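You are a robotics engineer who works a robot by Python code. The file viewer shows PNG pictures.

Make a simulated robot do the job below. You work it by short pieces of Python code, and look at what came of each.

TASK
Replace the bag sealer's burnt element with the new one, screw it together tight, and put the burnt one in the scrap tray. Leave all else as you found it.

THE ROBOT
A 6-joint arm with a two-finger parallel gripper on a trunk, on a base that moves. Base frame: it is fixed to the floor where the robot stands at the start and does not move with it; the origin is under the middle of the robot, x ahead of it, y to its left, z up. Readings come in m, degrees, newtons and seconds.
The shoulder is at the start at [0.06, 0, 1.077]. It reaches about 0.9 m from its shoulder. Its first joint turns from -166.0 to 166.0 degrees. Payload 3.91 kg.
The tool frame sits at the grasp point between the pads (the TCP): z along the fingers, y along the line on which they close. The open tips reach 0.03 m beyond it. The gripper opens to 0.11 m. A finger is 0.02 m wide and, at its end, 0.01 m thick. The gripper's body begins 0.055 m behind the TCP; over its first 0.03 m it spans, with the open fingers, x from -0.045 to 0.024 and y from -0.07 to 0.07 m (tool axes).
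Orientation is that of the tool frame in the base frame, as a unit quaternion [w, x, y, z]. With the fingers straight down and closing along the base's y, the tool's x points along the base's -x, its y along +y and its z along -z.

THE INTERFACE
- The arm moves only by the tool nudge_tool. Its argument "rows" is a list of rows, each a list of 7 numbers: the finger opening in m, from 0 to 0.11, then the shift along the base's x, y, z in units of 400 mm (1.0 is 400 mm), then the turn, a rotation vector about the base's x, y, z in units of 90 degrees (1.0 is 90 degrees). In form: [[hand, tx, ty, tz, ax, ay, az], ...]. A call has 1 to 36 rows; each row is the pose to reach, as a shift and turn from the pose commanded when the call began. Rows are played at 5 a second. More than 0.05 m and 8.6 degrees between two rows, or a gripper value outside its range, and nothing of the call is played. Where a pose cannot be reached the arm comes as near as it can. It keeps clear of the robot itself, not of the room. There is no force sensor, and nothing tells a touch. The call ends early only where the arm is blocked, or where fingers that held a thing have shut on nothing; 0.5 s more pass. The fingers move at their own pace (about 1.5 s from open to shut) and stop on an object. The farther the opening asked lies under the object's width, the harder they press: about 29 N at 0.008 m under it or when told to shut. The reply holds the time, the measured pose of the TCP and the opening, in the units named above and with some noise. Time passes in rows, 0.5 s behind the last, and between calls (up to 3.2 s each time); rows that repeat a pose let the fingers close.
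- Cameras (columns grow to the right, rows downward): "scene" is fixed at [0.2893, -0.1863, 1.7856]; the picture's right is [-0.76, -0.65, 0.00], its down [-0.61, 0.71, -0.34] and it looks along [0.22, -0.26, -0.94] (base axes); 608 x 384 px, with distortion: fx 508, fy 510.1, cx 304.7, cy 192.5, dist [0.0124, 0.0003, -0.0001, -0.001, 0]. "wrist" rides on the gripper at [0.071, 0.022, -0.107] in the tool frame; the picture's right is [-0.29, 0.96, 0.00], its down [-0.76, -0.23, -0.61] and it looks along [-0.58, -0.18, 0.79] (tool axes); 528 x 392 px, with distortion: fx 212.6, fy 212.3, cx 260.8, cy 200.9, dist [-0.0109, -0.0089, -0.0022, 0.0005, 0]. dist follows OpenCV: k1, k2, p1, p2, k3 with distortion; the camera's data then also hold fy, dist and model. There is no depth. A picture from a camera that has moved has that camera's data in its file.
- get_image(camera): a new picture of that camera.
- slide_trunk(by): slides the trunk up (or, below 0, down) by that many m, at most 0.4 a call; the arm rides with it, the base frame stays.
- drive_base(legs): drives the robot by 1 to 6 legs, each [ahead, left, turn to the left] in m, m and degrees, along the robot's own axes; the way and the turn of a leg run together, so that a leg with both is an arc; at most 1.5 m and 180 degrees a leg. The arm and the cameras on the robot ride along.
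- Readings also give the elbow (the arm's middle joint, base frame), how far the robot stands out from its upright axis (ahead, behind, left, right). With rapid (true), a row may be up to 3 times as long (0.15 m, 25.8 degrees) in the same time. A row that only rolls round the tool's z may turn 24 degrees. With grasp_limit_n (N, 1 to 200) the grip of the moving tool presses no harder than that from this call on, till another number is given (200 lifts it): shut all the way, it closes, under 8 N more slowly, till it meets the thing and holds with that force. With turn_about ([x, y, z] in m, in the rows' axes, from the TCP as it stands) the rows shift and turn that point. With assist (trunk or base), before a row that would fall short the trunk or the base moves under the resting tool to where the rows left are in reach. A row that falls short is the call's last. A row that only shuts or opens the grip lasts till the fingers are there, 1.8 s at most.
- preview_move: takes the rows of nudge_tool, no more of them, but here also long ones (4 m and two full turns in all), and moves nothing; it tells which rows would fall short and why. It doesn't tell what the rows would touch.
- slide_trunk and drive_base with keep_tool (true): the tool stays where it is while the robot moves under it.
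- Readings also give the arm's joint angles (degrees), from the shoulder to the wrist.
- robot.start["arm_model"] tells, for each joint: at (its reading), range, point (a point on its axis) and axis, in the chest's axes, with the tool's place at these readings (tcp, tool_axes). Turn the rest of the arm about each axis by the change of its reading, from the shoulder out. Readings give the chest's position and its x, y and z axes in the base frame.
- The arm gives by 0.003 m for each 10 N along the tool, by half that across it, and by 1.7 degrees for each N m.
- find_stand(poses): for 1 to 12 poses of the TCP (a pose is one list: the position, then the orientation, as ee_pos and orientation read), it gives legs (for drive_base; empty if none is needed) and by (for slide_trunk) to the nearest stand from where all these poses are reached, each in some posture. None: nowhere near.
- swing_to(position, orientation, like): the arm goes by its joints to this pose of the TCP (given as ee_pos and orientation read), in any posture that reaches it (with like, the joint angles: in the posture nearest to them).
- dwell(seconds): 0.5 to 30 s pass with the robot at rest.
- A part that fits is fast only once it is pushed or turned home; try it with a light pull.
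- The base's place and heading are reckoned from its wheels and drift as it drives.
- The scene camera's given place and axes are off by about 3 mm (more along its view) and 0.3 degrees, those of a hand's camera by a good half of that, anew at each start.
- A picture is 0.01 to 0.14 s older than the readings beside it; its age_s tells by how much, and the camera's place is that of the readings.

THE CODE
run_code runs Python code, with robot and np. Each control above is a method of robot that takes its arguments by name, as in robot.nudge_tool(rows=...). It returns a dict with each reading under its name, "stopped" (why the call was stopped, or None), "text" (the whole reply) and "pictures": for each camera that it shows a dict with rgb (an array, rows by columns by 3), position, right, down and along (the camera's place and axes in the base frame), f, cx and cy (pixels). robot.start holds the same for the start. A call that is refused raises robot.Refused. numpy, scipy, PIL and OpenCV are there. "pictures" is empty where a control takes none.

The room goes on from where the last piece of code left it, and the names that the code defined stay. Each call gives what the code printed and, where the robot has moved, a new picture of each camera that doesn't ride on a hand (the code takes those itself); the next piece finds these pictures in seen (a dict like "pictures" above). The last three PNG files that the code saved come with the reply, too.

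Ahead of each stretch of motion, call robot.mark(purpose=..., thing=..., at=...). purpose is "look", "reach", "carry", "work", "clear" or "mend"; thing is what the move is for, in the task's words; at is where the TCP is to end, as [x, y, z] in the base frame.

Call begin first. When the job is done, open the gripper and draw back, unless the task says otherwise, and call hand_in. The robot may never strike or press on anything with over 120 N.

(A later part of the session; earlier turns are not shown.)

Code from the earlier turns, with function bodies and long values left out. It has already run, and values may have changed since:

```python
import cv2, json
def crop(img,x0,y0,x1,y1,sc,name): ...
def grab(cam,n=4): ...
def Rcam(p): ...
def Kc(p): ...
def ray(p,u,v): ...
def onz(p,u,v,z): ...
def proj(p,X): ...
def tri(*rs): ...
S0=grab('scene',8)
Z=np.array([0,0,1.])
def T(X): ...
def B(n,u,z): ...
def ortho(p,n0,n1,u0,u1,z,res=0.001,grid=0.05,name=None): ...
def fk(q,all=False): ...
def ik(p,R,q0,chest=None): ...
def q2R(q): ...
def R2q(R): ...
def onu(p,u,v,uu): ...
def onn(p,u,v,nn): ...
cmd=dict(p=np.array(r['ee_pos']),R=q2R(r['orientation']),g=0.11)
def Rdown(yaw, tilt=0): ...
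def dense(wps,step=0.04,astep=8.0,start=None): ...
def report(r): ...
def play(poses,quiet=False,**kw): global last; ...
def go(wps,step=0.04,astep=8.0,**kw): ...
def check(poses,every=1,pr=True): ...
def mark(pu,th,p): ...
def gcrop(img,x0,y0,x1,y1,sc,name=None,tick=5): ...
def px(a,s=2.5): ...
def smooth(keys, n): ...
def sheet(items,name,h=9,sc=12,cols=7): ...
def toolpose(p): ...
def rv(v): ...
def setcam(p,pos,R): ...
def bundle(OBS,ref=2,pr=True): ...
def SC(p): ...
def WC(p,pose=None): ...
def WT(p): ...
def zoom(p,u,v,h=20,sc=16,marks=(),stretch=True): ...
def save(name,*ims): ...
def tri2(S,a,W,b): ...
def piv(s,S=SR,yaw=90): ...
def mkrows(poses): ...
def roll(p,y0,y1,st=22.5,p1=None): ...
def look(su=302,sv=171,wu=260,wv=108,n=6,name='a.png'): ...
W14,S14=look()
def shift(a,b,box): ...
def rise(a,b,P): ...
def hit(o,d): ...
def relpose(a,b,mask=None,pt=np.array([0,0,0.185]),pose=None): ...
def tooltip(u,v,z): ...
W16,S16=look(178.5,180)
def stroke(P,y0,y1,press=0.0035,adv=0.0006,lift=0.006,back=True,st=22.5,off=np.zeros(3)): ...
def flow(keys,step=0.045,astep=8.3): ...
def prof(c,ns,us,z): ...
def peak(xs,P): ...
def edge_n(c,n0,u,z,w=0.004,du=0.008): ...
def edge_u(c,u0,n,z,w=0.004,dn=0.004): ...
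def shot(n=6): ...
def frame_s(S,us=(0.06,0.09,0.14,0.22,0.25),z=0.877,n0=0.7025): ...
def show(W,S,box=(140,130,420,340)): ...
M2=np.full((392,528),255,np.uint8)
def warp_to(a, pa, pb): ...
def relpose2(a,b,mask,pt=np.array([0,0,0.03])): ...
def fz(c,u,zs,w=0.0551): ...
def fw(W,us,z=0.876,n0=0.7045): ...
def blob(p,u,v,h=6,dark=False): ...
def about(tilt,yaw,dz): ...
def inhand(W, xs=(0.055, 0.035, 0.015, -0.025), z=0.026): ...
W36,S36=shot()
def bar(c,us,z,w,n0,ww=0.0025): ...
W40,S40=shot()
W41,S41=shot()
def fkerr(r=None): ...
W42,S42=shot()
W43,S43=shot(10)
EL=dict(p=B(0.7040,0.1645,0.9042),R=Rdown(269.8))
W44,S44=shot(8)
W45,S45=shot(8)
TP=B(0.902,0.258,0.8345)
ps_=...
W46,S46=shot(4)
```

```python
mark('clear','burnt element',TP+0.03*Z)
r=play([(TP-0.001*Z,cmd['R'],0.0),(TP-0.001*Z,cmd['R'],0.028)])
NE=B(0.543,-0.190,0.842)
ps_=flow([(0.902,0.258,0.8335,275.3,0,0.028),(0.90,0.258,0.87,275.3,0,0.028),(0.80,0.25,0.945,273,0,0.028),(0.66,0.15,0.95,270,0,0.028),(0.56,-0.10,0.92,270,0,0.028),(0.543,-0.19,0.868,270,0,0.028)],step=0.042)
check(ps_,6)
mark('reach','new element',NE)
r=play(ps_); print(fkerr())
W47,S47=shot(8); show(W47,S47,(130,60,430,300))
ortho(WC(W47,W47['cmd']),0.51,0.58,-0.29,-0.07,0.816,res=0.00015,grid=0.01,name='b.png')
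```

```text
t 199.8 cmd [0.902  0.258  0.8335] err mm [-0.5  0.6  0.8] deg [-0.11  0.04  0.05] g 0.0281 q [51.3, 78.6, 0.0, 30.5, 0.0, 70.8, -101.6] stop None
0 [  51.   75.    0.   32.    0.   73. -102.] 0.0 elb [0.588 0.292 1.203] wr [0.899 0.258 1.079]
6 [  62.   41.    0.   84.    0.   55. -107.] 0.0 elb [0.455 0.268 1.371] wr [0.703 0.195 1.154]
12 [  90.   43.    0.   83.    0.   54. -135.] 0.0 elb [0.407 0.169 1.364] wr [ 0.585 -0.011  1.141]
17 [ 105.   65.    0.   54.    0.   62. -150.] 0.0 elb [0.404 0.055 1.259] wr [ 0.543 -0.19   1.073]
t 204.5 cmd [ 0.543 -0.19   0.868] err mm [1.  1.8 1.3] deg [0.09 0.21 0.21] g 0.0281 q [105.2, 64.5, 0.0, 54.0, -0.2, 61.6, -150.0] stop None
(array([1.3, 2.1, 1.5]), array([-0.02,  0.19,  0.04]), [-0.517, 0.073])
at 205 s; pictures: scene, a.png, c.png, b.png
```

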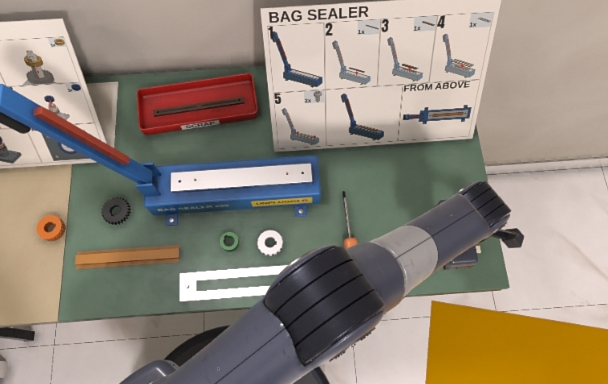

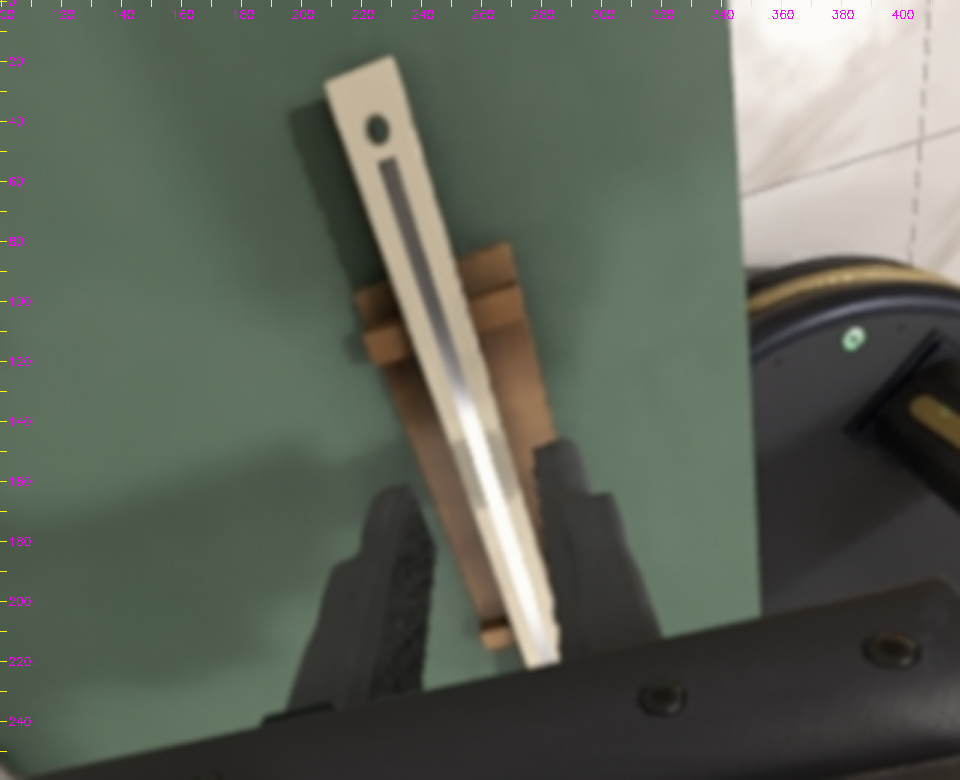

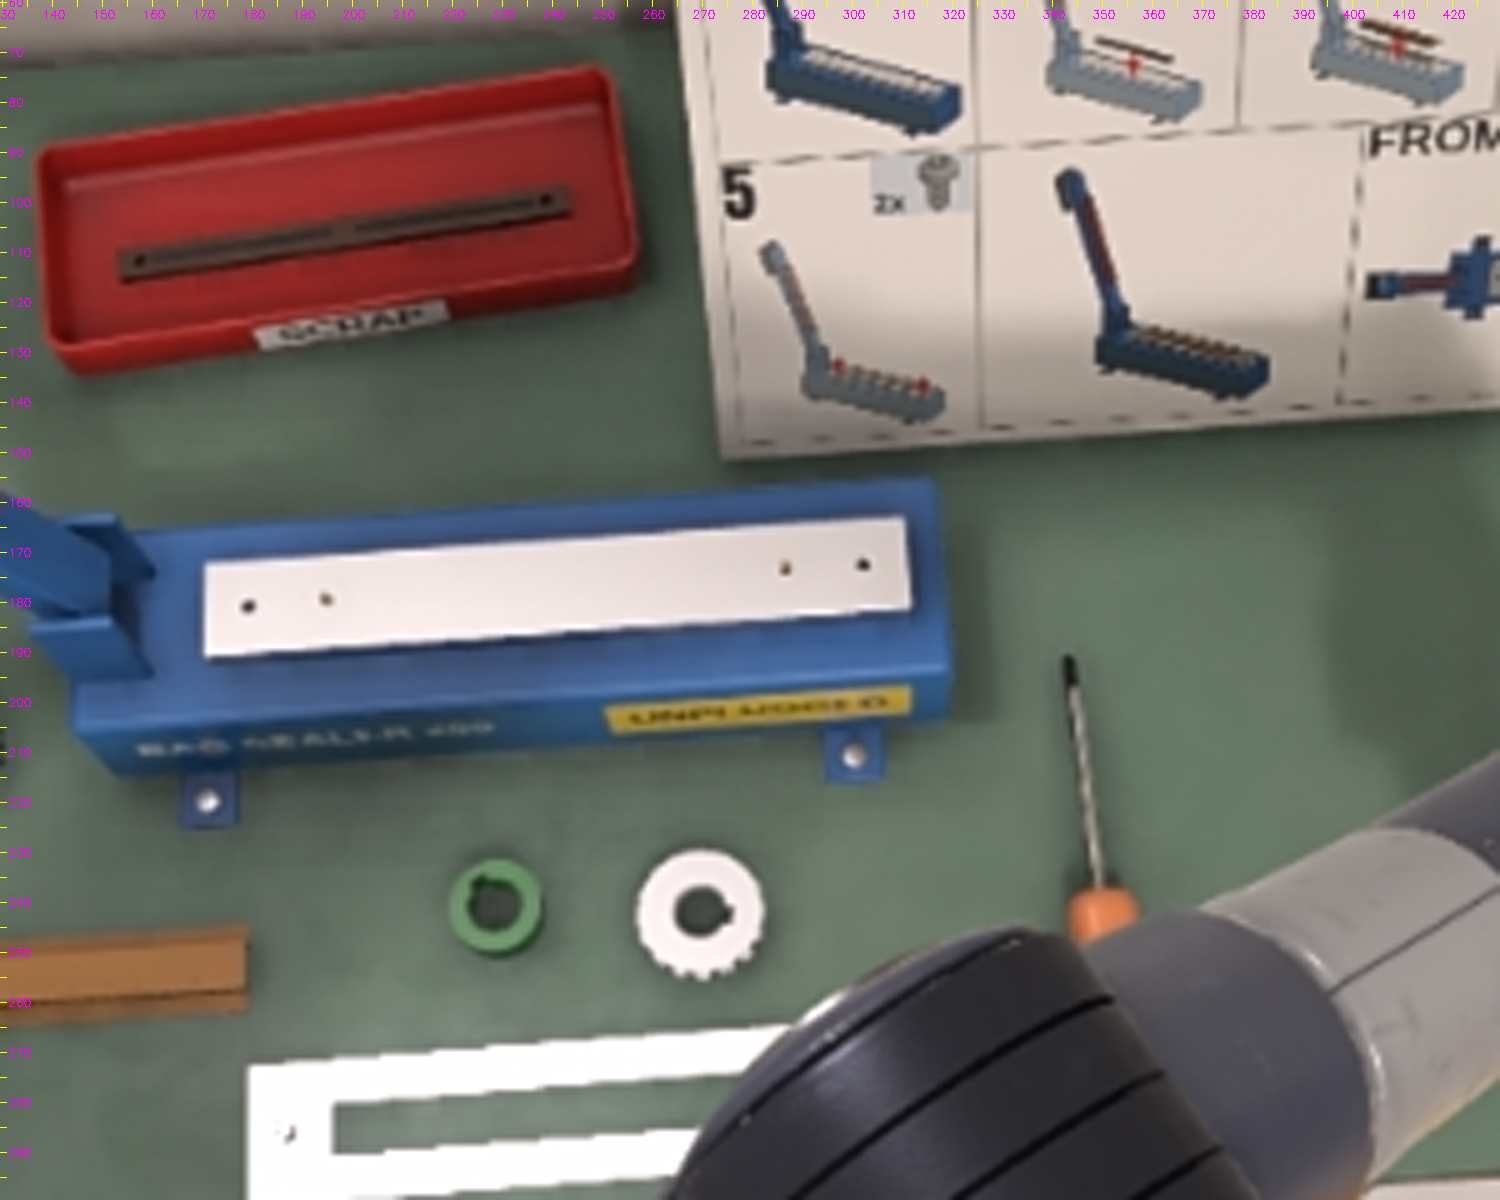

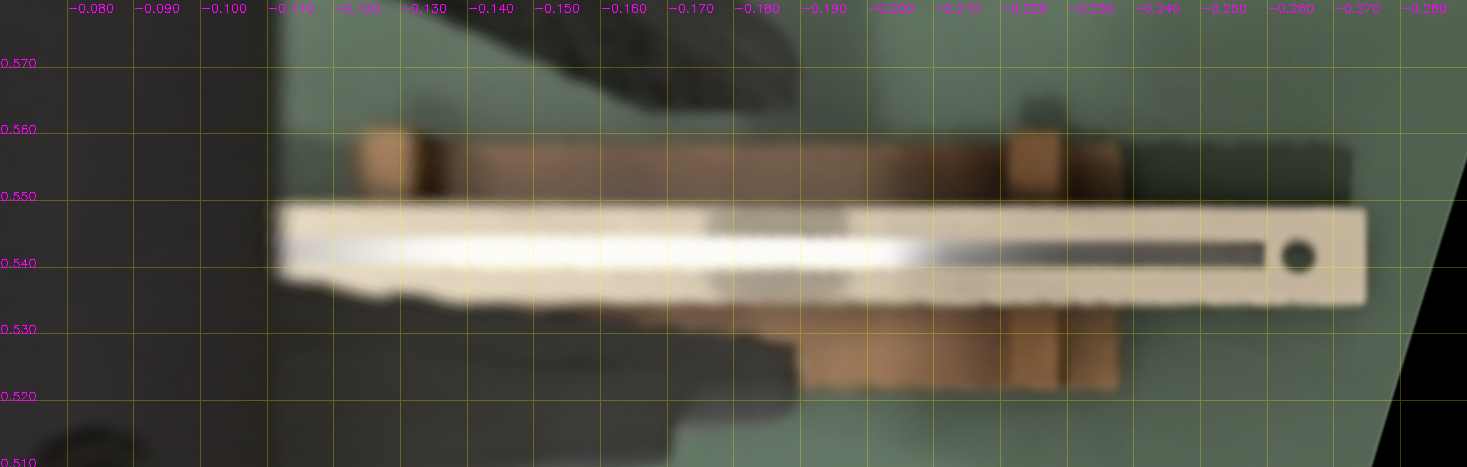

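```python
h46=blob(W46,216,43,h=9,dark=True); h47=blob(W47,224.7,42.5,h=7,dark=True); print(h46,h47)
h44=(215.7,42.6)
a=onz(WC(W44,W44['cmd']),*h44,0.8785); ht=W44['cmd'][1].T@(a-W44['cmd'][0]); b=onz(WC(W47,W47['cmd']),*h47,0.8166); print(T(a),ht,T(b))
print(bar(WC(W44,W44['cmd']),(0.095,0.12,0.145),0.8785,0.0145,0.703),bar(WC(W47,W47['cmd']),(-0.26,-0.21,-0.18),0.8166,0.0145,0.542))
NE=b-Rdown(269.8)@ht; print(T(NE))
r=go([(NE+0.008*Z,Rdown(269.8),0.026,0.01),(NE,None,0.025,0.004),(None,None,0.0)],grasp_limit_n=22); print(fkerr())
W48,S48=shot(6)
ps_=flow([tuple(T(NE))+(269.8,0),tuple(T(NE)+[0,0,0.025])+(269.8,0),(0.57,-0.10,0.93,269.8,0),(0.67,0.11,0.95,269.8,0),(0.704,0.1645,0.935,269.8,0)],step=0.035)
mark('carry','new element',EL['p'])
r=play([(NE+0.005*Z,Rdown(269.8),0.0)]+ps_+dense([(EL['p']+0.008*Z,None,None,0.008)],start=ps_[-1])); print(fkerr())
W49,S49=shot(8); gcrop(S49['rgb'],130,130,370,230,5,'c.png')
save('a.png',gcrop(W44['rgb'],130,0,340,240,3.5,tick=10),gcrop(W49['rgb'],130,0,340,240,3.5,tick=10))
save('b.png',*[zoom(W,216,43,h=16,sc=16) for W in (W44,W45,W49)])
```

```text
(np.float64(216.19237055910773), np.float64(43.196432863804624)) (np.float64(225.3668215536585), np.float64(42.82888271601014))
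[0.7035 0.0889 0.8785] [0.0756 0.0002 0.0257] [ 0.5415 -0.2647  0.8166]
[(0.0147, 0.7032), (0.0147, 0.7032), (0.0149, 0.7032)] [(0.0147, 0.5415), (0.0147, 0.5417), (0.0145, 0.5417)]
[ 0.542  -0.1891  0.8423]
t 206.7 cmd [ 0.542  -0.1891  0.8423] err mm [0.2 1.1 0.1] deg [0.03 0.36 0.31] g 0.013 q [105.3, 66.9, 0.0, 54.1, -0.4, 59.0, -150.0] stop None
(array([0.6, 0.9, 1.7]), array([-0.19,  0.28,  0.25]), [-0.517, 0.073])
t 211.0 cmd [0.704  0.1645 0.9122] err mm [ 0.7  0.4 -0.3] deg [0.03 0.36 0.16] g 0.013 q [64.9, 46.2, 0.0, 82.1, 0.0, 51.9, -109.8] stop None
(array([0.9, 0.2, 1.9]), array([0.05, 0.17, 0.24]), [-0.517, 0.073])
at 211 s; pictures: scene, c.png, a.png, b.png
```

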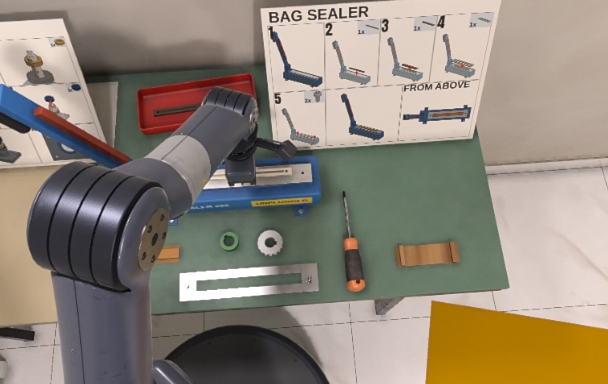

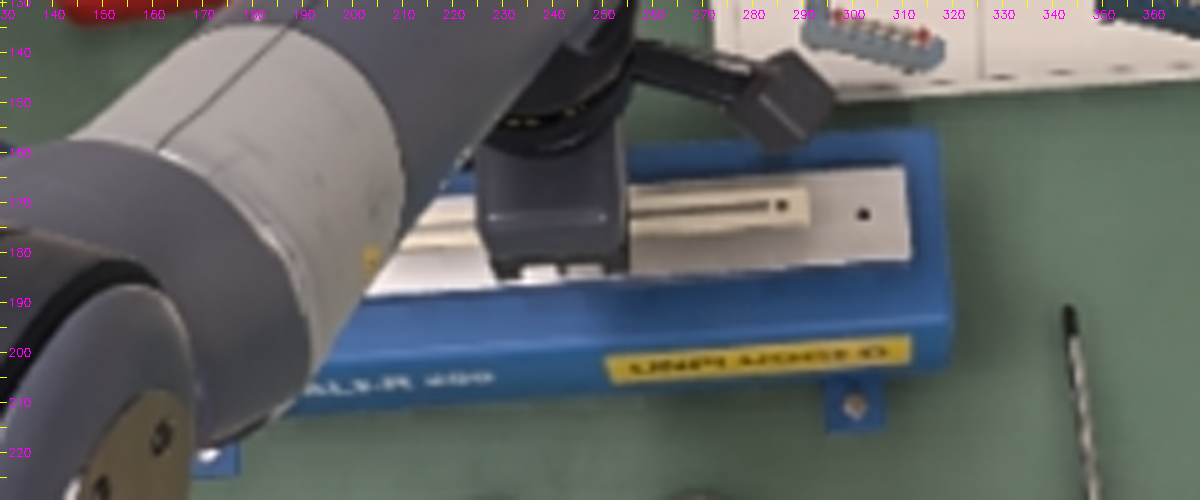

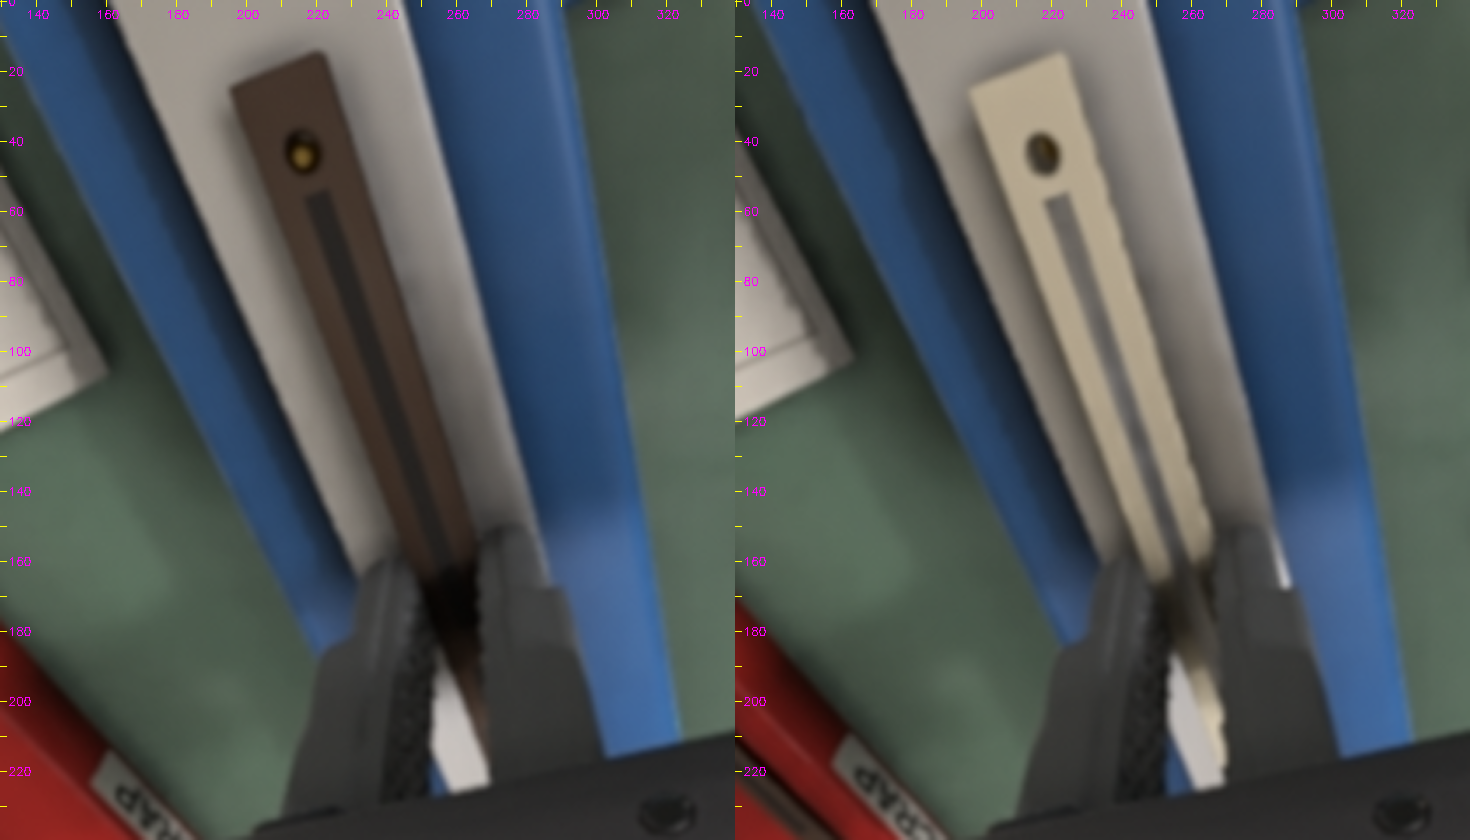

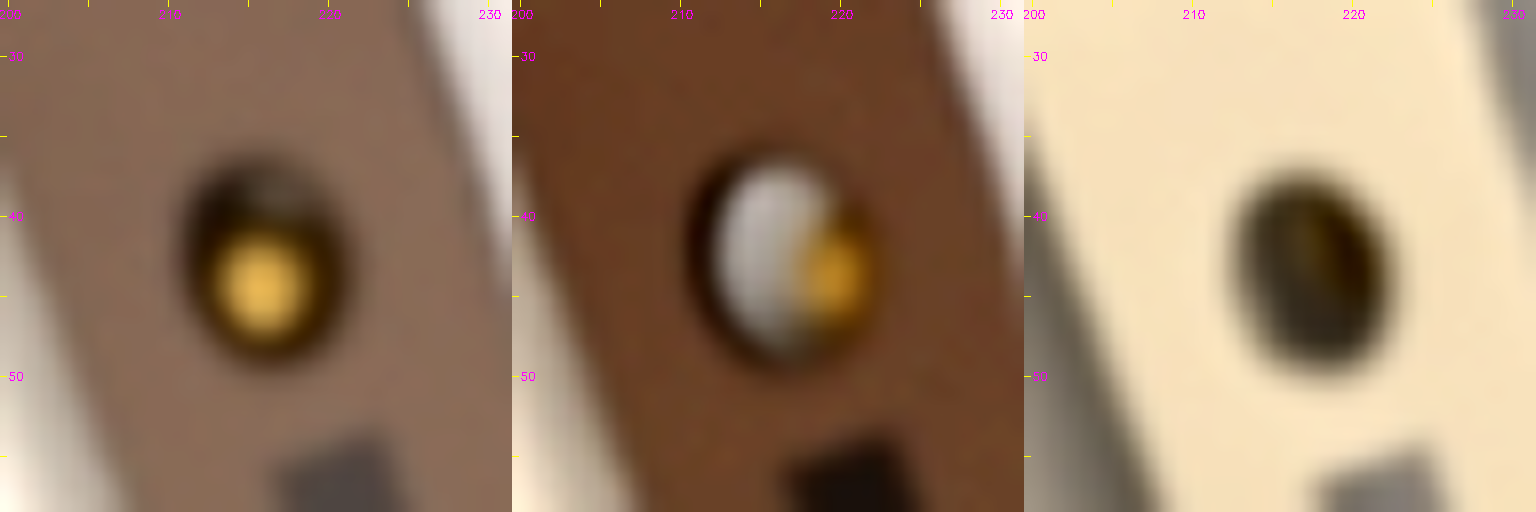

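```python
M4=np.full((392,528),255,np.uint8)
cv2.fillPoly(M4,[np.array([[20,392],[70,295],[105,250],[190,225],[215,175],[228,150],[185,20],[228,3],[270,138],[290,140],[305,170],[315,205],[420,183],[470,235],[528,320],[528,392]])],0)
print(relpose2(W44,W49,M4),relpose2(W45,W49,M4),relpose2(W44,W45,M4),sep='\n')
us=(0.095,0.12,0.145)
for W,dz in ((W44,0),(W45,.014),(W49,.008)):
    c=WC(W,W['cmd']); print('jaw',bar(c,us,0.873,0.0385,0.7035),'el',bar(c,us,0.8785+dz,0.0145,0.703,0.0015),edge_u(c,0.079,0.703,0.8785+dz))
print(T(onz(SC(S49),*blob(S49,286,170.5,3,True),0.8865)),T(onz(SC(S47),*blob(S47,286.7,173,3,True),0.875)),T(onz(SC(S47),*blob(S47,194.8,179.4,3,True),0.875)))
im=W49['rgb'].astype(float); Wb=dict(W49); Wb['rgb']=np.clip((im-30)*3,0,255).astype(np.uint8)
save('b.png',zoom(Wb,217,43,h=12,sc=24,stretch=False))
```

```text
(array([0.84, 0.96, 1.26]), array([0.05, 0.25, 0.33]), 69, 0.16)
(array([0.68, 0.98, 0.61]), array([0.1 , 0.38, 0.29]), 59, 0.084)
(array([0.14, 0.01, 0.68]), array([-0.03, -0.14,  0.03]), 70, 0.166)
jaw [(0.0386, 0.7037), (0.0385, 0.7037), (0.0386, 0.7037)] el [(0.0147, 0.7032), (0.0147, 0.7032), (0.0149, 0.7032)] 0.0792
jaw [(0.0387, 0.7035), (0.0386, 0.7035), (0.0387, 0.7035)] el [(0.0147, 0.7032), (0.0147, 0.7032), (0.0147, 0.7032)] 0.0792
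jaw [(0.0384, 0.7026), (0.0384, 0.7028), (0.0385, 0.7028)] el [(0.0145, 0.7027), (0.0146, 0.7029), (0.0147, 0.703)] 0.0797
[0.708  0.0915 0.8865] [0.7024 0.0883 0.875 ] [0.7026 0.2639 0.875 ]
at 211 s; pictures: b.png
```

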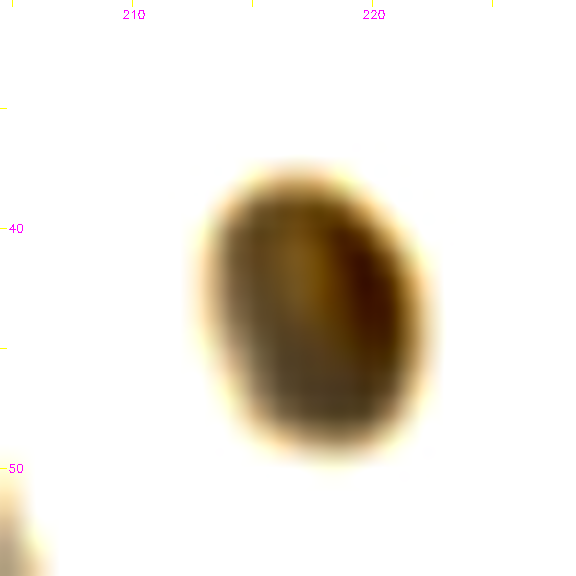

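```python
E2=EL['p']+B(-0.0008,-0.0008,0)
mark('work','new element',E2-0.002*Z)
r=go([(E2+0.006*Z,None,None),(E2-0.002*Z,None,None,0.002)]); print(fkerr())
W50,S50=shot(8); gcrop(S50['rgb'],130,130,370,230,5,'c.png')
print(relpose2(W44,W50,M4))
for W in (W44,W50):
    c=WC(W,W44['cmd']); print('jaw',bar(c,us,0.873,0.0385,0.7035),'el',bar(c,us,0.8785,0.0145,0.703,0.0015),edge_u(c,0.079,0.703,0.8785))
save('a.png',gcrop(W44['rgb'],130,0,340,240,3.5,tick=10),gcrop(W50['rgb'],130,0,340,240,3.5,tick=10))
save('b.png',*[zoom(W,216,43,h=16,sc=16) for W in (W44,W49,W50)])
```

```text
t 212.3 cmd [0.7032 0.1637 0.9022] err mm [-0.2  0.5  2.2] deg [0.26 0.02 0.16] g 0.013 q [65.1, 47.1, 0.0, 82.5, 0.2, 50.6, -110.1] stop None
(array([0.4, 0.2, 2.6]), array([0.19, 0.12, 0.21]), [-0.517, 0.073])
(array([0.47, 1.  , 2.29]), array([0.11, 0.17, 0.25]), 68, 0.089)
jaw [(0.0386, 0.7037), (0.0385, 0.7037), (0.0386, 0.7037)] el [(0.0147, 0.7032), (0.0147, 0.7032), (0.0149, 0.7032)] 0.0792
jaw [(0.0386, 0.7037), (0.0384, 0.7039), (0.0386, 0.7039)] el [(0.0143, 0.703), (0.0143, 0.7031), (0.0146, 0.7032)] 0.0797
at 212 s; pictures: scene, c.png, a.png, b.png
```

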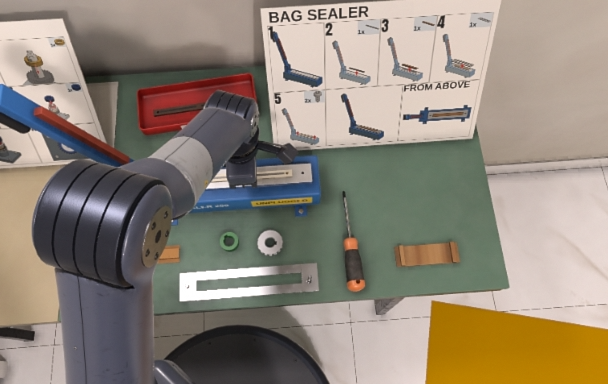

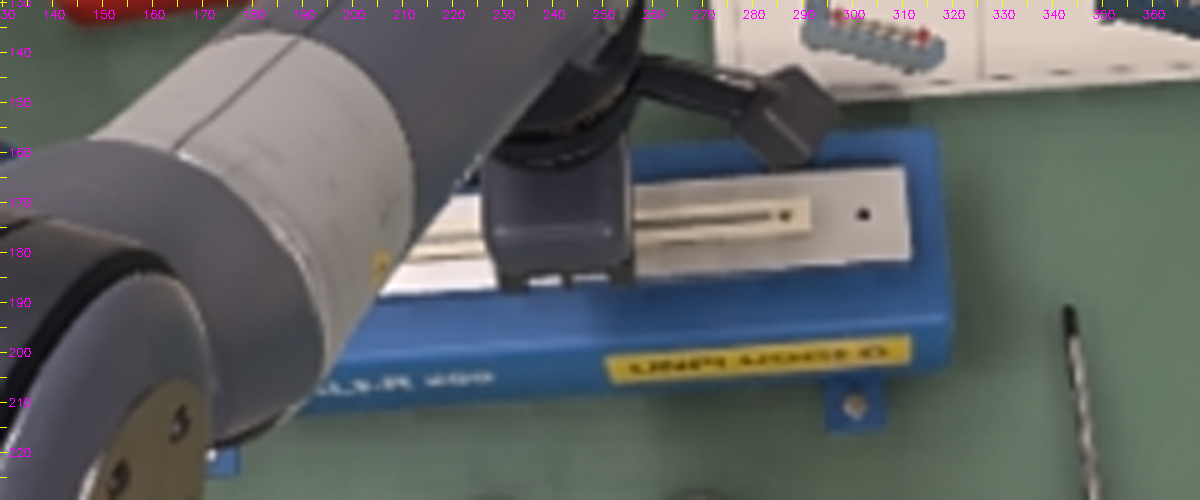

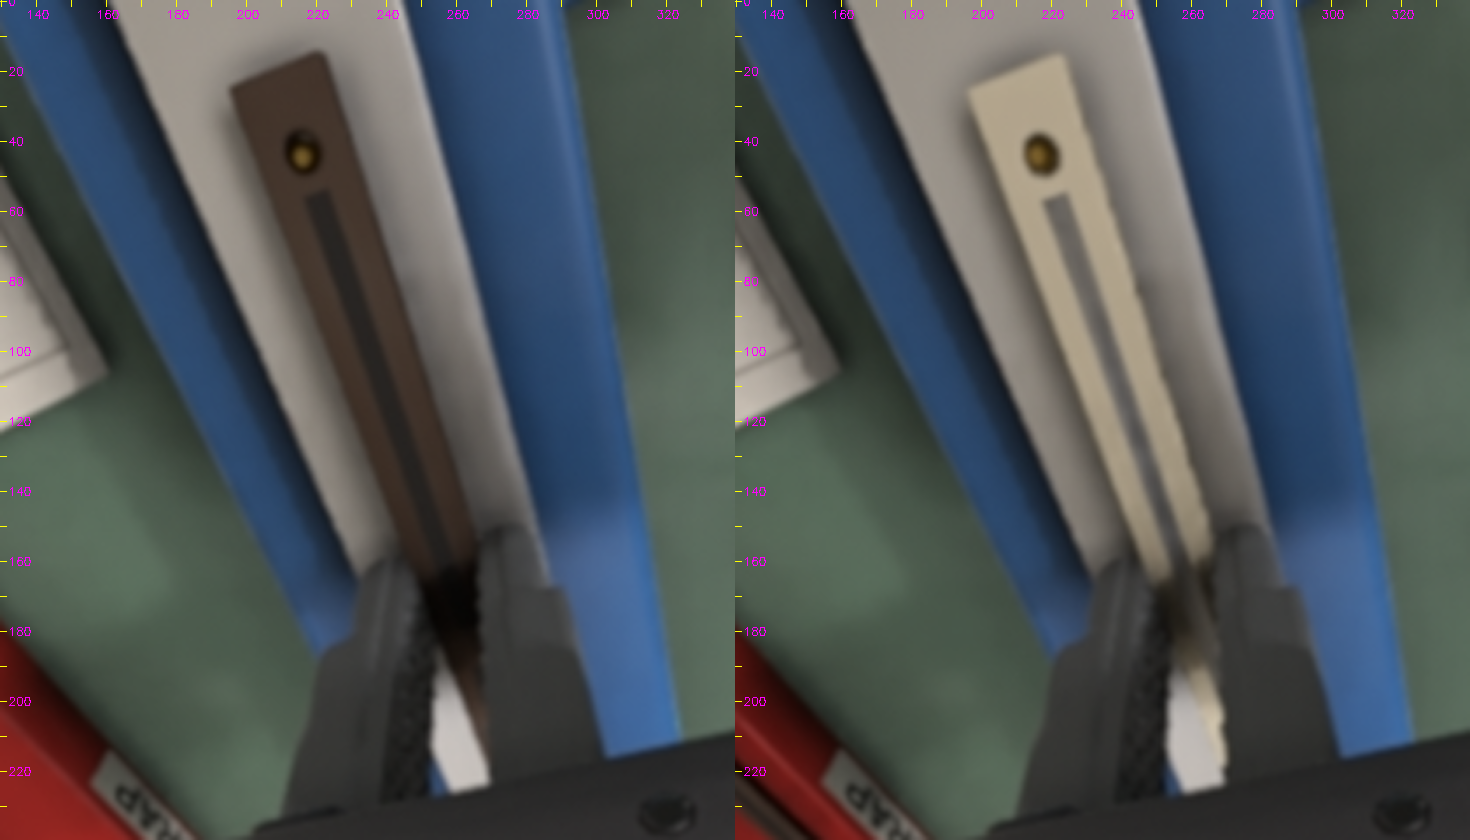

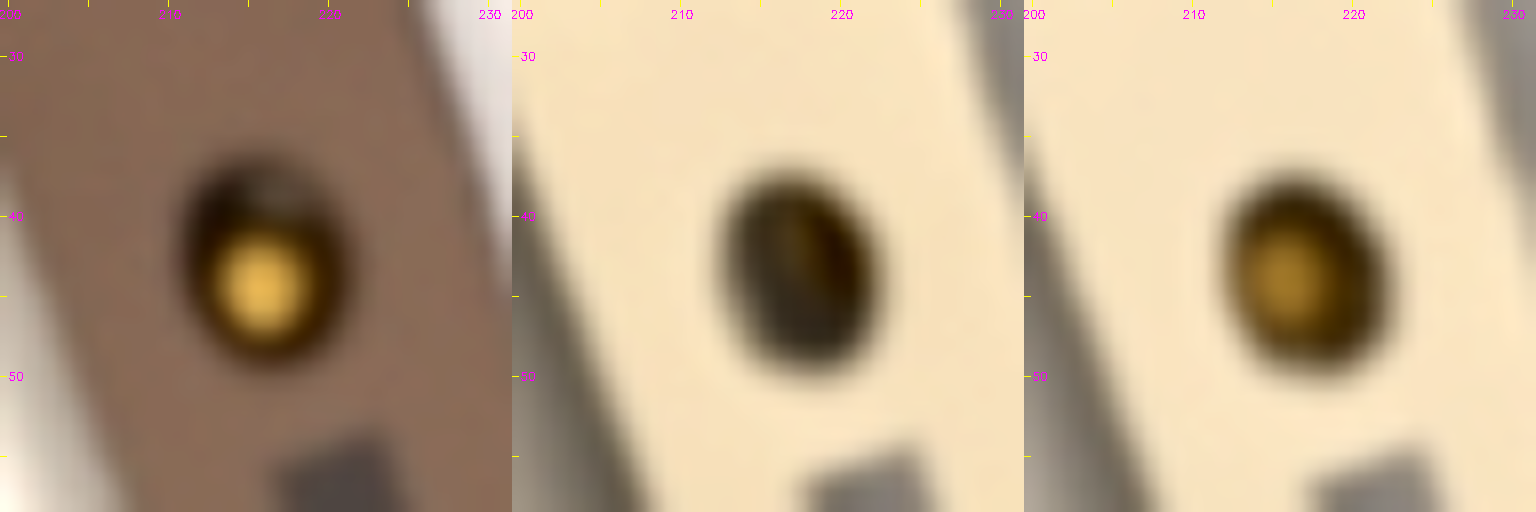

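```python
r=go([(E2-0.0055*Z,None,None,0.002),(None,None,None)]); print(fkerr())
W51,S51=shot(4); print(relpose2(W44,W51,M4)[0]+T(cmd['p']-W44['cmd'][0])*1e3, shift(W50,W51,(200,15,235,75)))
r=go([(E2+0.0012*Z,None,None,0.003),(None,None,None)]); print(fkerr())
W52,S52=shot(4); print(relpose2(W44,W52,M4)[0]+T(cmd['p']-W44['cmd'][0])*1e3, shift(W50,W52,(200,15,235,75)))
save('b.png',*[zoom(W,216,43,h=16,sc=16) for W in (W50,W51,W52)])
```

```text
t 213.2 cmd [0.7032 0.1637 0.8987] err mm [-0.2  0.5  5.7] deg [0.26 0.02 0.16] g 0.013 q [65.1, 47.1, 0.0, 82.4, 0.2, 50.6, -110.1] stop None
(array([ 1.1, -0. ,  6.5]), array([0.16, 0.02, 0.21]), [-0.517, 0.073])
[-0.27  0.21  0.25] [-0.0021  0.001   0.9984]
t 214.2 cmd [0.7032 0.1637 0.9054] err mm [ 1.2  0.4 -1. ] deg [0.19 0.17 0.16] g 0.013 q [65.1, 46.9, 0.0, 82.5, 0.0, 50.8, -110.0] stop None
(array([ 0.1, -0.2,  1. ]), array([0.05, 0.17, 0.24]), [-0.517, 0.073])
[-0.23 -0.11  1.35] [-0.0757  0.0371  0.9948]
at 214 s; pictures: scene, b.png
```

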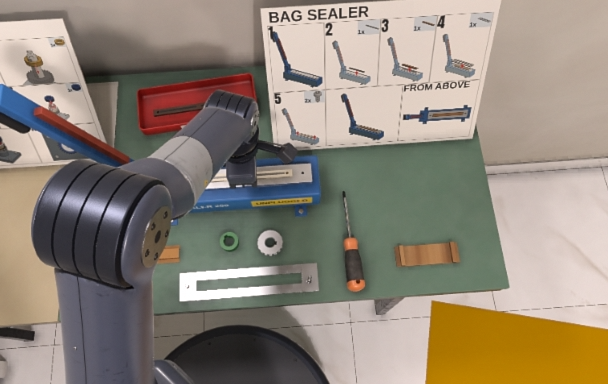

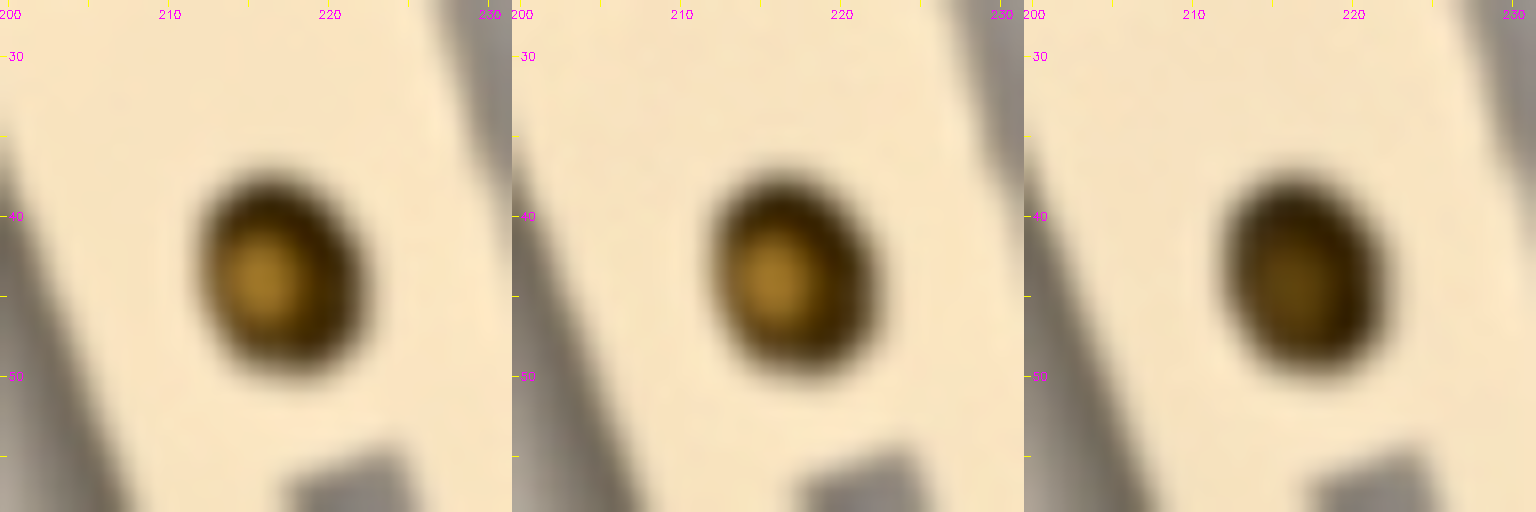

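```python
save('b.png',zoom(W43,224,23,h=12,sc=22),zoom(W44,216,43,h=12,sc=22),zoom(W43,282,209,h=12,sc=22))
c=WC(W43,W43['cmd']); uu=(0.1,0.14,0.18,0.21); print(bar(c,uu,0.873,0.0385,0.7035),bar(c,uu,0.8785,0.0145,0.703,0.0015))
for S in (S42,S43,S44,S50,S51):
    c=SC(S); print(edge_u(c,0.079,0.7025,0.8785),bar(c,(0.1,0.13,0.225),0.8785,0.015,0.7022))
```

```text
[(0.0386, 0.7037), (0.0385, 0.7038), (0.0381, 0.7039), (0.04, 0.7031)] [(0.0146, 0.7031), (0.0144, 0.7031), (0.0139, 0.7031), (0.0139, 0.7031)]
0.0784 [(0.0158, 0.7011), (0.0156, 0.701), (0.0151, 0.7011)]
0.0784 [(0.0158, 0.7011), (0.0158, 0.701), (0.0151, 0.7011)]
0.0771 [(0.0159, 0.7014), (0.0159, 0.7013), (0.0153, 0.7016)]
0.0786 [(0.0142, 0.7019), (0.0132, 0.7019), (0.0159, 0.7011)]
0.0786 [(0.0136, 0.7022), (0.0146, 0.7012), (0.0163, 0.7013)]
at 214 s; pictures: b.png
```

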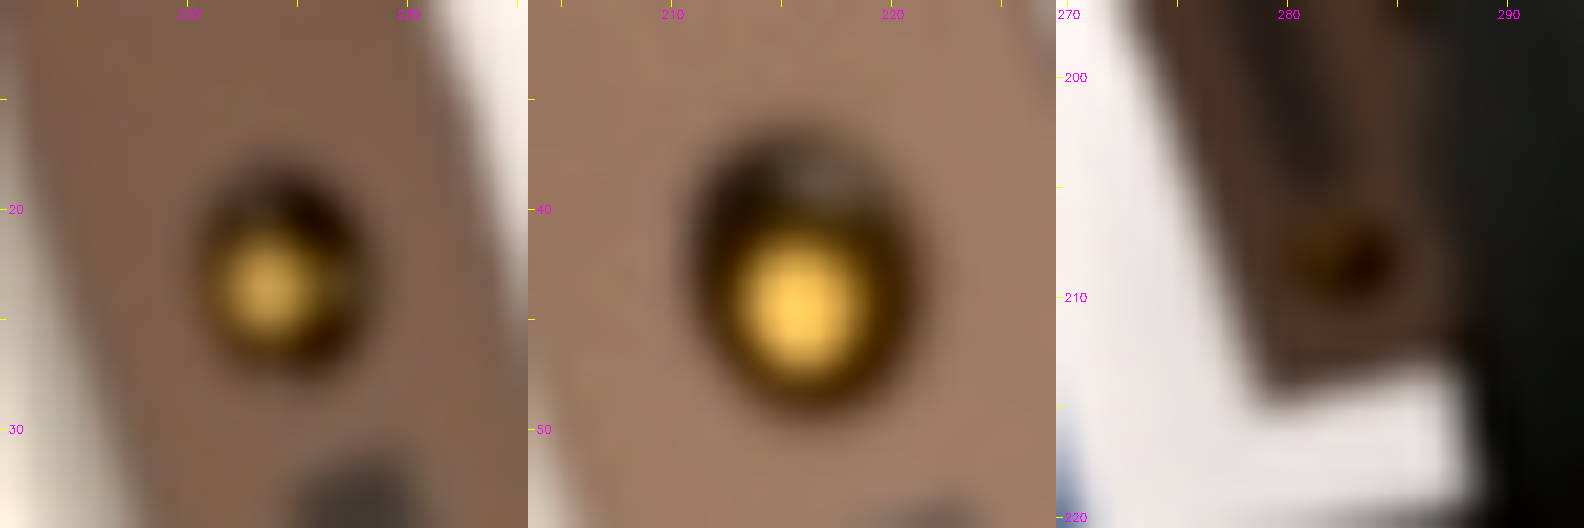

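```python
E2=E2+B(0.0002,0,0)
r=go([(E2+0.012*Z,None,None,0.006),(E2+0.006*Z,None,None,0.006),(E2-0.004*Z,None,None,0.0025)]); print(fkerr())
W53,S53=shot(4); print(relpose2(W44,W53,M4)[0]+T(cmd['p']-W44['cmd'][0])*1e3, shift(W50,W53,(200,15,235,75)))
save('b.png',*[zoom(W,216,43,h=16,sc=16) for W in (W50,W53)])
c=SC(S47); print(bar(c,(0.33,0.41,0.49),0.8005,0.036,0.5765,0.003),edge_u(c,0.31,0.577,0.805),edge_u(c,0.511,0.577,0.8065))
```

```text
t 215.8 cmd [0.7034 0.1637 0.9002] err mm [ 0.1 -0.2  4. ] deg [0.15 0.06 0.16] g 0.013 q [65.1, 47.1, 0.0, 82.4, 0.1, 50.6, -110.0] stop None
(array([ 0.8, -0.3,  5. ]), array([0.09, 0.05, 0.18]), [-0.517, 0.073])
[-0.19 -0.35  0.25] [-0.0577  0.0329  0.9967]
[(0.0356, 0.5783), (0.0315, 0.5764), (0.0315, 0.5766)] 0.3102 0.5099
at 216 s; pictures: scene, b.png
```

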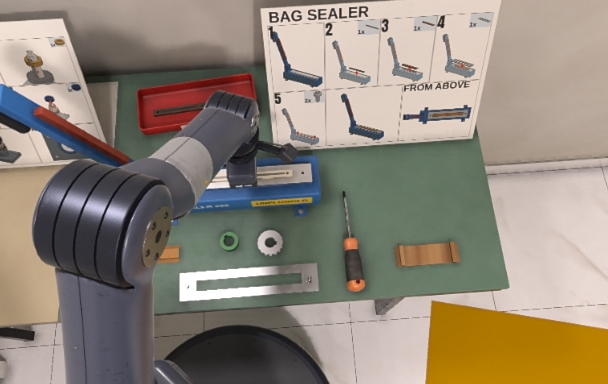

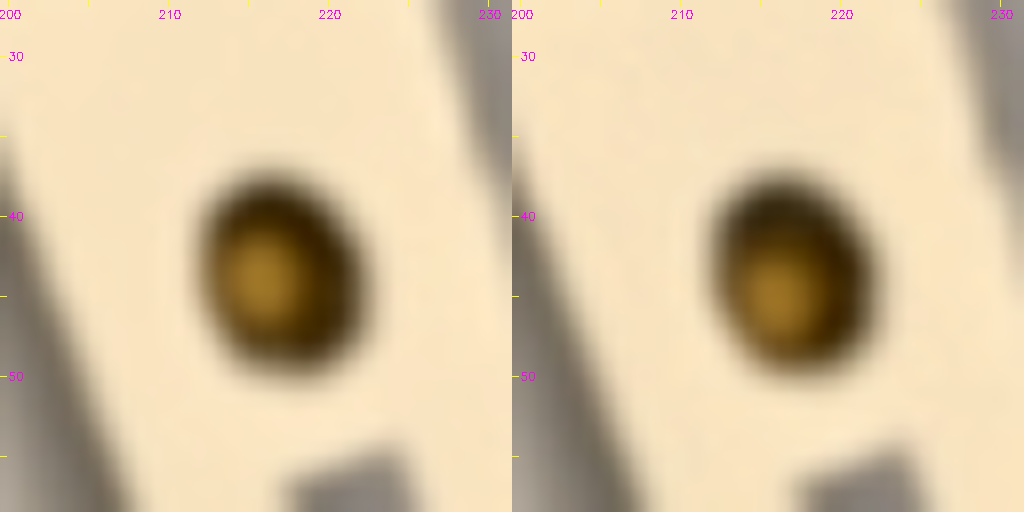

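```python
mark('clear','new element',E2+0.025*Z)
r=play([(E2-0.001*Z,cmd['R'],0.0),(E2-0.001*Z,cmd['R'],0.026)])
CP2=B(0.578,0.388,0.8315)
ps_=flow([tuple(T(cmd['p']))+(269.8,0,0.026),(0.7034,0.1637,0.925,269.8,0,0.028),(0.62,0.22,0.935,269.8,0,0.03),(0.582,0.36,0.885,269.8,0,0.03),(0.578,0.388,0.845,269.8,0,0.03)],step=0.035)
mark('reach','cover strip',CP2)
r=play(ps_+dense([(CP2,None,None,0.005),(None,None,0.0)],start=ps_[-1]),grasp_limit_n=18); print(fkerr())
W54,S54=shot(6)
save('a.png',gcrop(W42['rgb'],130,0,340,240,3.5,tick=10),gcrop(W54['rgb'],130,0,340,240,3.5,tick=10))
gcrop(S54['rgb'],150,140,340,220,8,'c.png')
save('b.png',zoom(S54,194,179,h=8,sc=24),zoom(S42,194,179,h=8,sc=24),zoom(S54,287,173,h=8,sc=24),zoom(S42,287,173,h=8,sc=24))
```

```text
t 216.8 cmd [0.7034 0.1637 0.9032] err mm [-0.2 -0.2  0.7] deg [-0.02  0.26  0.05] g 0.0258 q [65.1, 47.0, 0.0, 82.6, 0.0, 50.5, -109.9] stop None
t 220.9 cmd [0.578  0.388  0.8315] err mm [-0.5  1.2  0.8] deg [-0.12  0.3   0.05] g 0.018 q [35.1, 44.4, 0.0, 112.6, 0.1, 23.2, -80.0] stop None
(array([ 0.3, -0.2,  0.7]), array([-0.01,  0.19,  0.15]), [-0.517, 0.073])
at 221 s; pictures: scene, a.png, c.png, b.png
```

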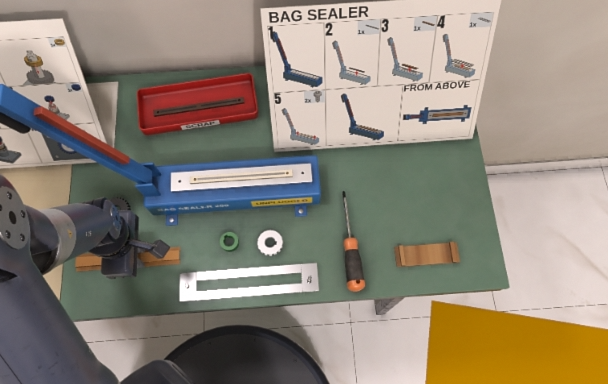

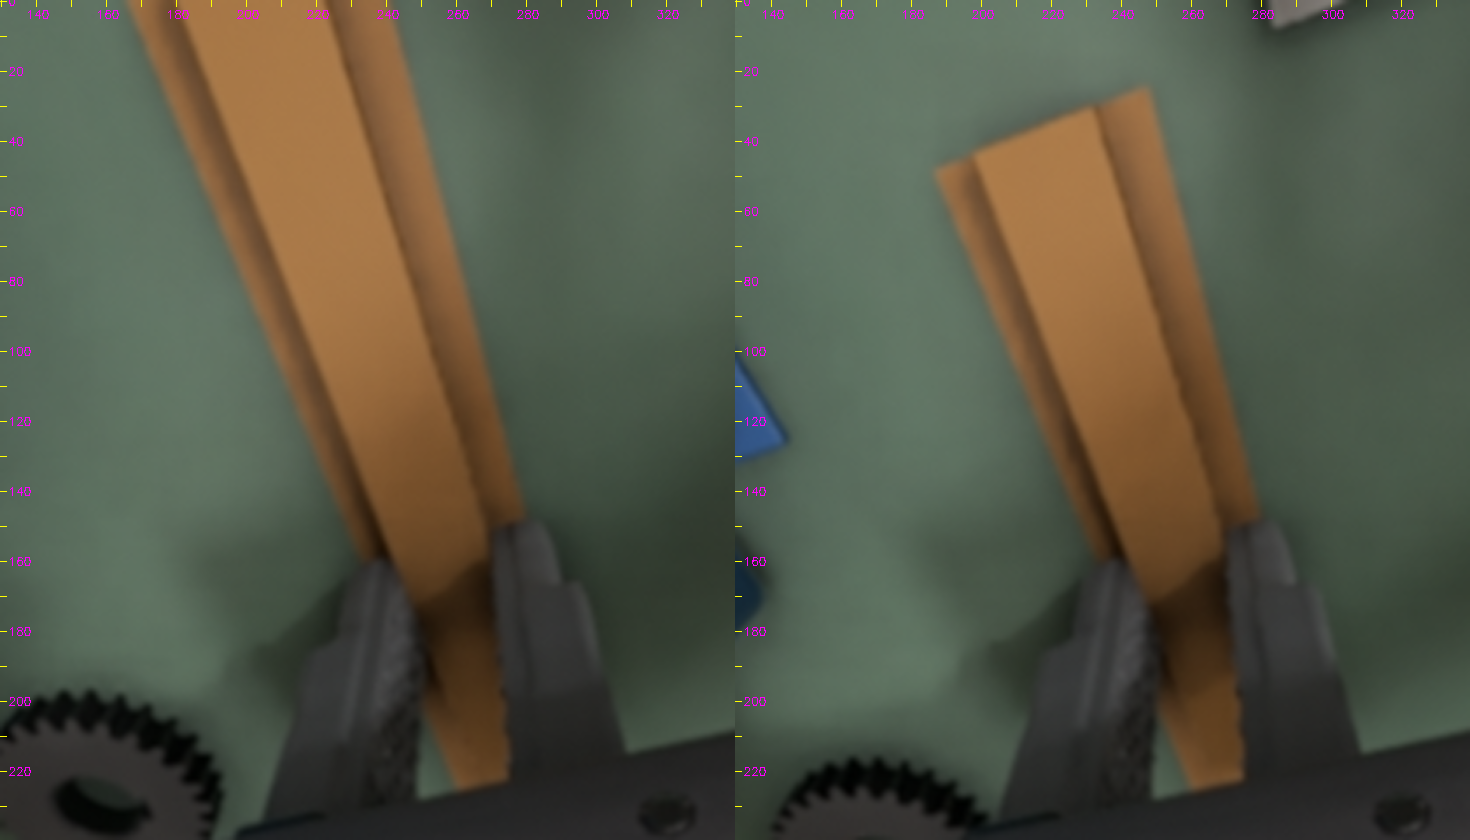

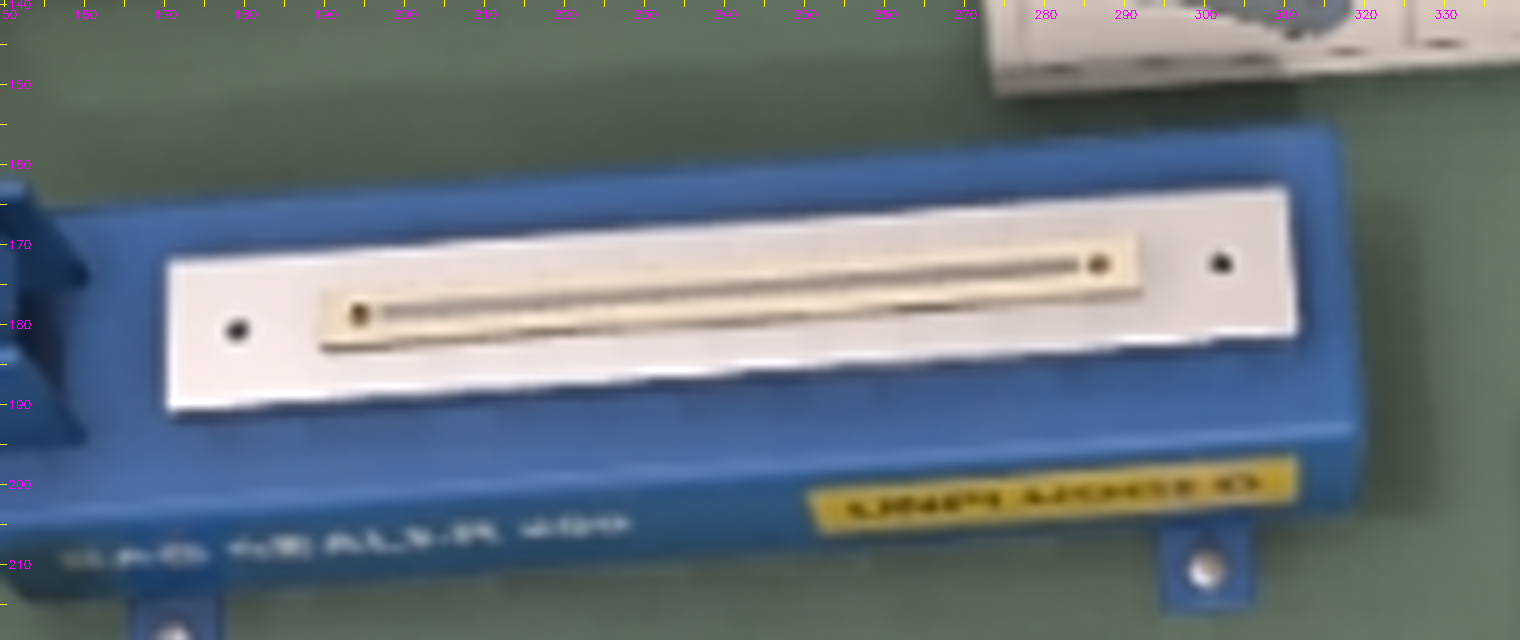

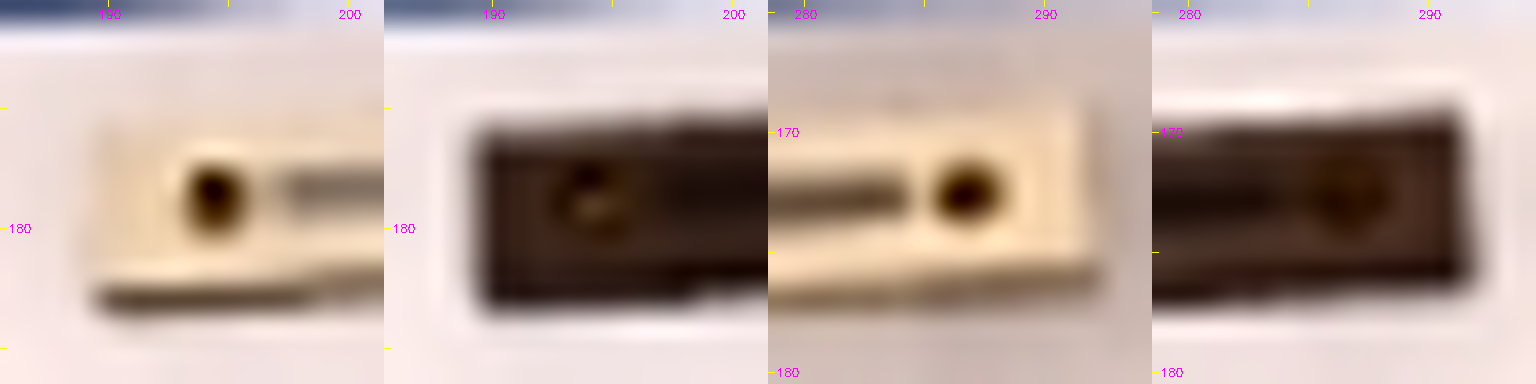

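```python
C2=B(0.7038,0.1540,0.9050)
ps_=flow([tuple(T(CP2))+(269.8,0),(0.578,0.386,0.86,269.8,0),(0.59,0.27,0.925,269.8,0),(0.65,0.17,0.94,269.8,0),(0.7038,0.154,0.93,269.8,0)],step=0.03)
mark('carry','cover strip',C2)
r=play([(CP2+0.006*Z,Rdown(269.8),0.0)]+ps_+dense([(C2+0.008*Z,None,None,0.008)],start=ps_[-1])); print(fkerr())
W55,S55=shot(8)
def cover(W,dz):
    c=WC(W,W['cmd']); uu=(0.095,0.115,0.135)
    print('jawF',[edge_n(c,0.6842,u,0.873,w=.0012) for u in uu],'flF',[edge_n(c,0.6868,u,0.8735+dz,w=.0012) for u in uu],'humpF',[edge_n(c,0.6938,u,0.8797+dz,w=.0015) for u in uu],'humpB',[edge_n(c,0.7127,u,0.8797+dz,w=.0015) for u in uu],'bodyF',[edge_n(c,0.6655,u,0.857,w=.003) for u in uu],'end',edge_u(c,0.077,0.703,0.8797+dz))
cover(W40,0); cover(W41,0.025); cover(W55,0.008)
print(relpose2(W44,W55,M2),relpose2(W40,W55,M2))
print([edge_u(SC(S),0.076,0.7025,z) for S,z in ((S0,.8797),(S36,.8797),(S40,.8797),(S55,.8877))])
save('a.png',gcrop(W40['rgb'],130,0,340,240,3.5,tick=10),gcrop(W55['rgb'],130,0,340,240,3.5,tick=10))
gcrop(S55['rgb'],150,140,340,220,8,'c.png')
```

```text
t 224.6 cmd [0.7038 0.154  0.913 ] err mm [ 1.4 -0.4 -0.7] deg [-0.12  0.3   0.05] g 0.018 q [66.1, 46.6, 0.0, 81.3, -0.1, 52.2, -110.9] stop None
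(array([ 1.1, -0.5,  1.1]), array([-0.06,  0.1 ,  0.2 ]), [-0.517, 0.073])
jawF [0.6844, 0.6845, 0.6846] flF [0.6863, 0.6864, 0.6865] humpF [0.6938, 0.6939, 0.6939] humpB [0.713, 0.713, 0.713] bodyF [0.6654, 0.6635, 0.6631] end 0.0789
jawF [0.6845, 0.6846, 0.6846] flF [0.6863, 0.6864, 0.6865] humpF [0.6938, 0.6939, 0.6939] humpB [0.713, 0.713, 0.713] bodyF [0.6656, 0.6635, 0.6631] end 0.0807
jawF [0.6837, 0.6839, 0.6839] flF [0.6862, 0.6862, 0.6863] humpF [0.6935, 0.6936, 0.6936] humpB [0.7126, 0.7127, 0.7129] bodyF [0.6645, 0.6653, 0.6658] end 0.0758
(array([ 0.74, -0.38,  0.3 ]), array([-0.09,  0.11, -0.01]), 66, 0.218) (array([ 0.71, -0.74, -0.89]), array([-0.46, -0.15, -0.43]), 49, 0.43)
[0.0743, 0.0766, 0.0766, 0.0742]
at 225 s; pictures: scene, a.png, c.png
```

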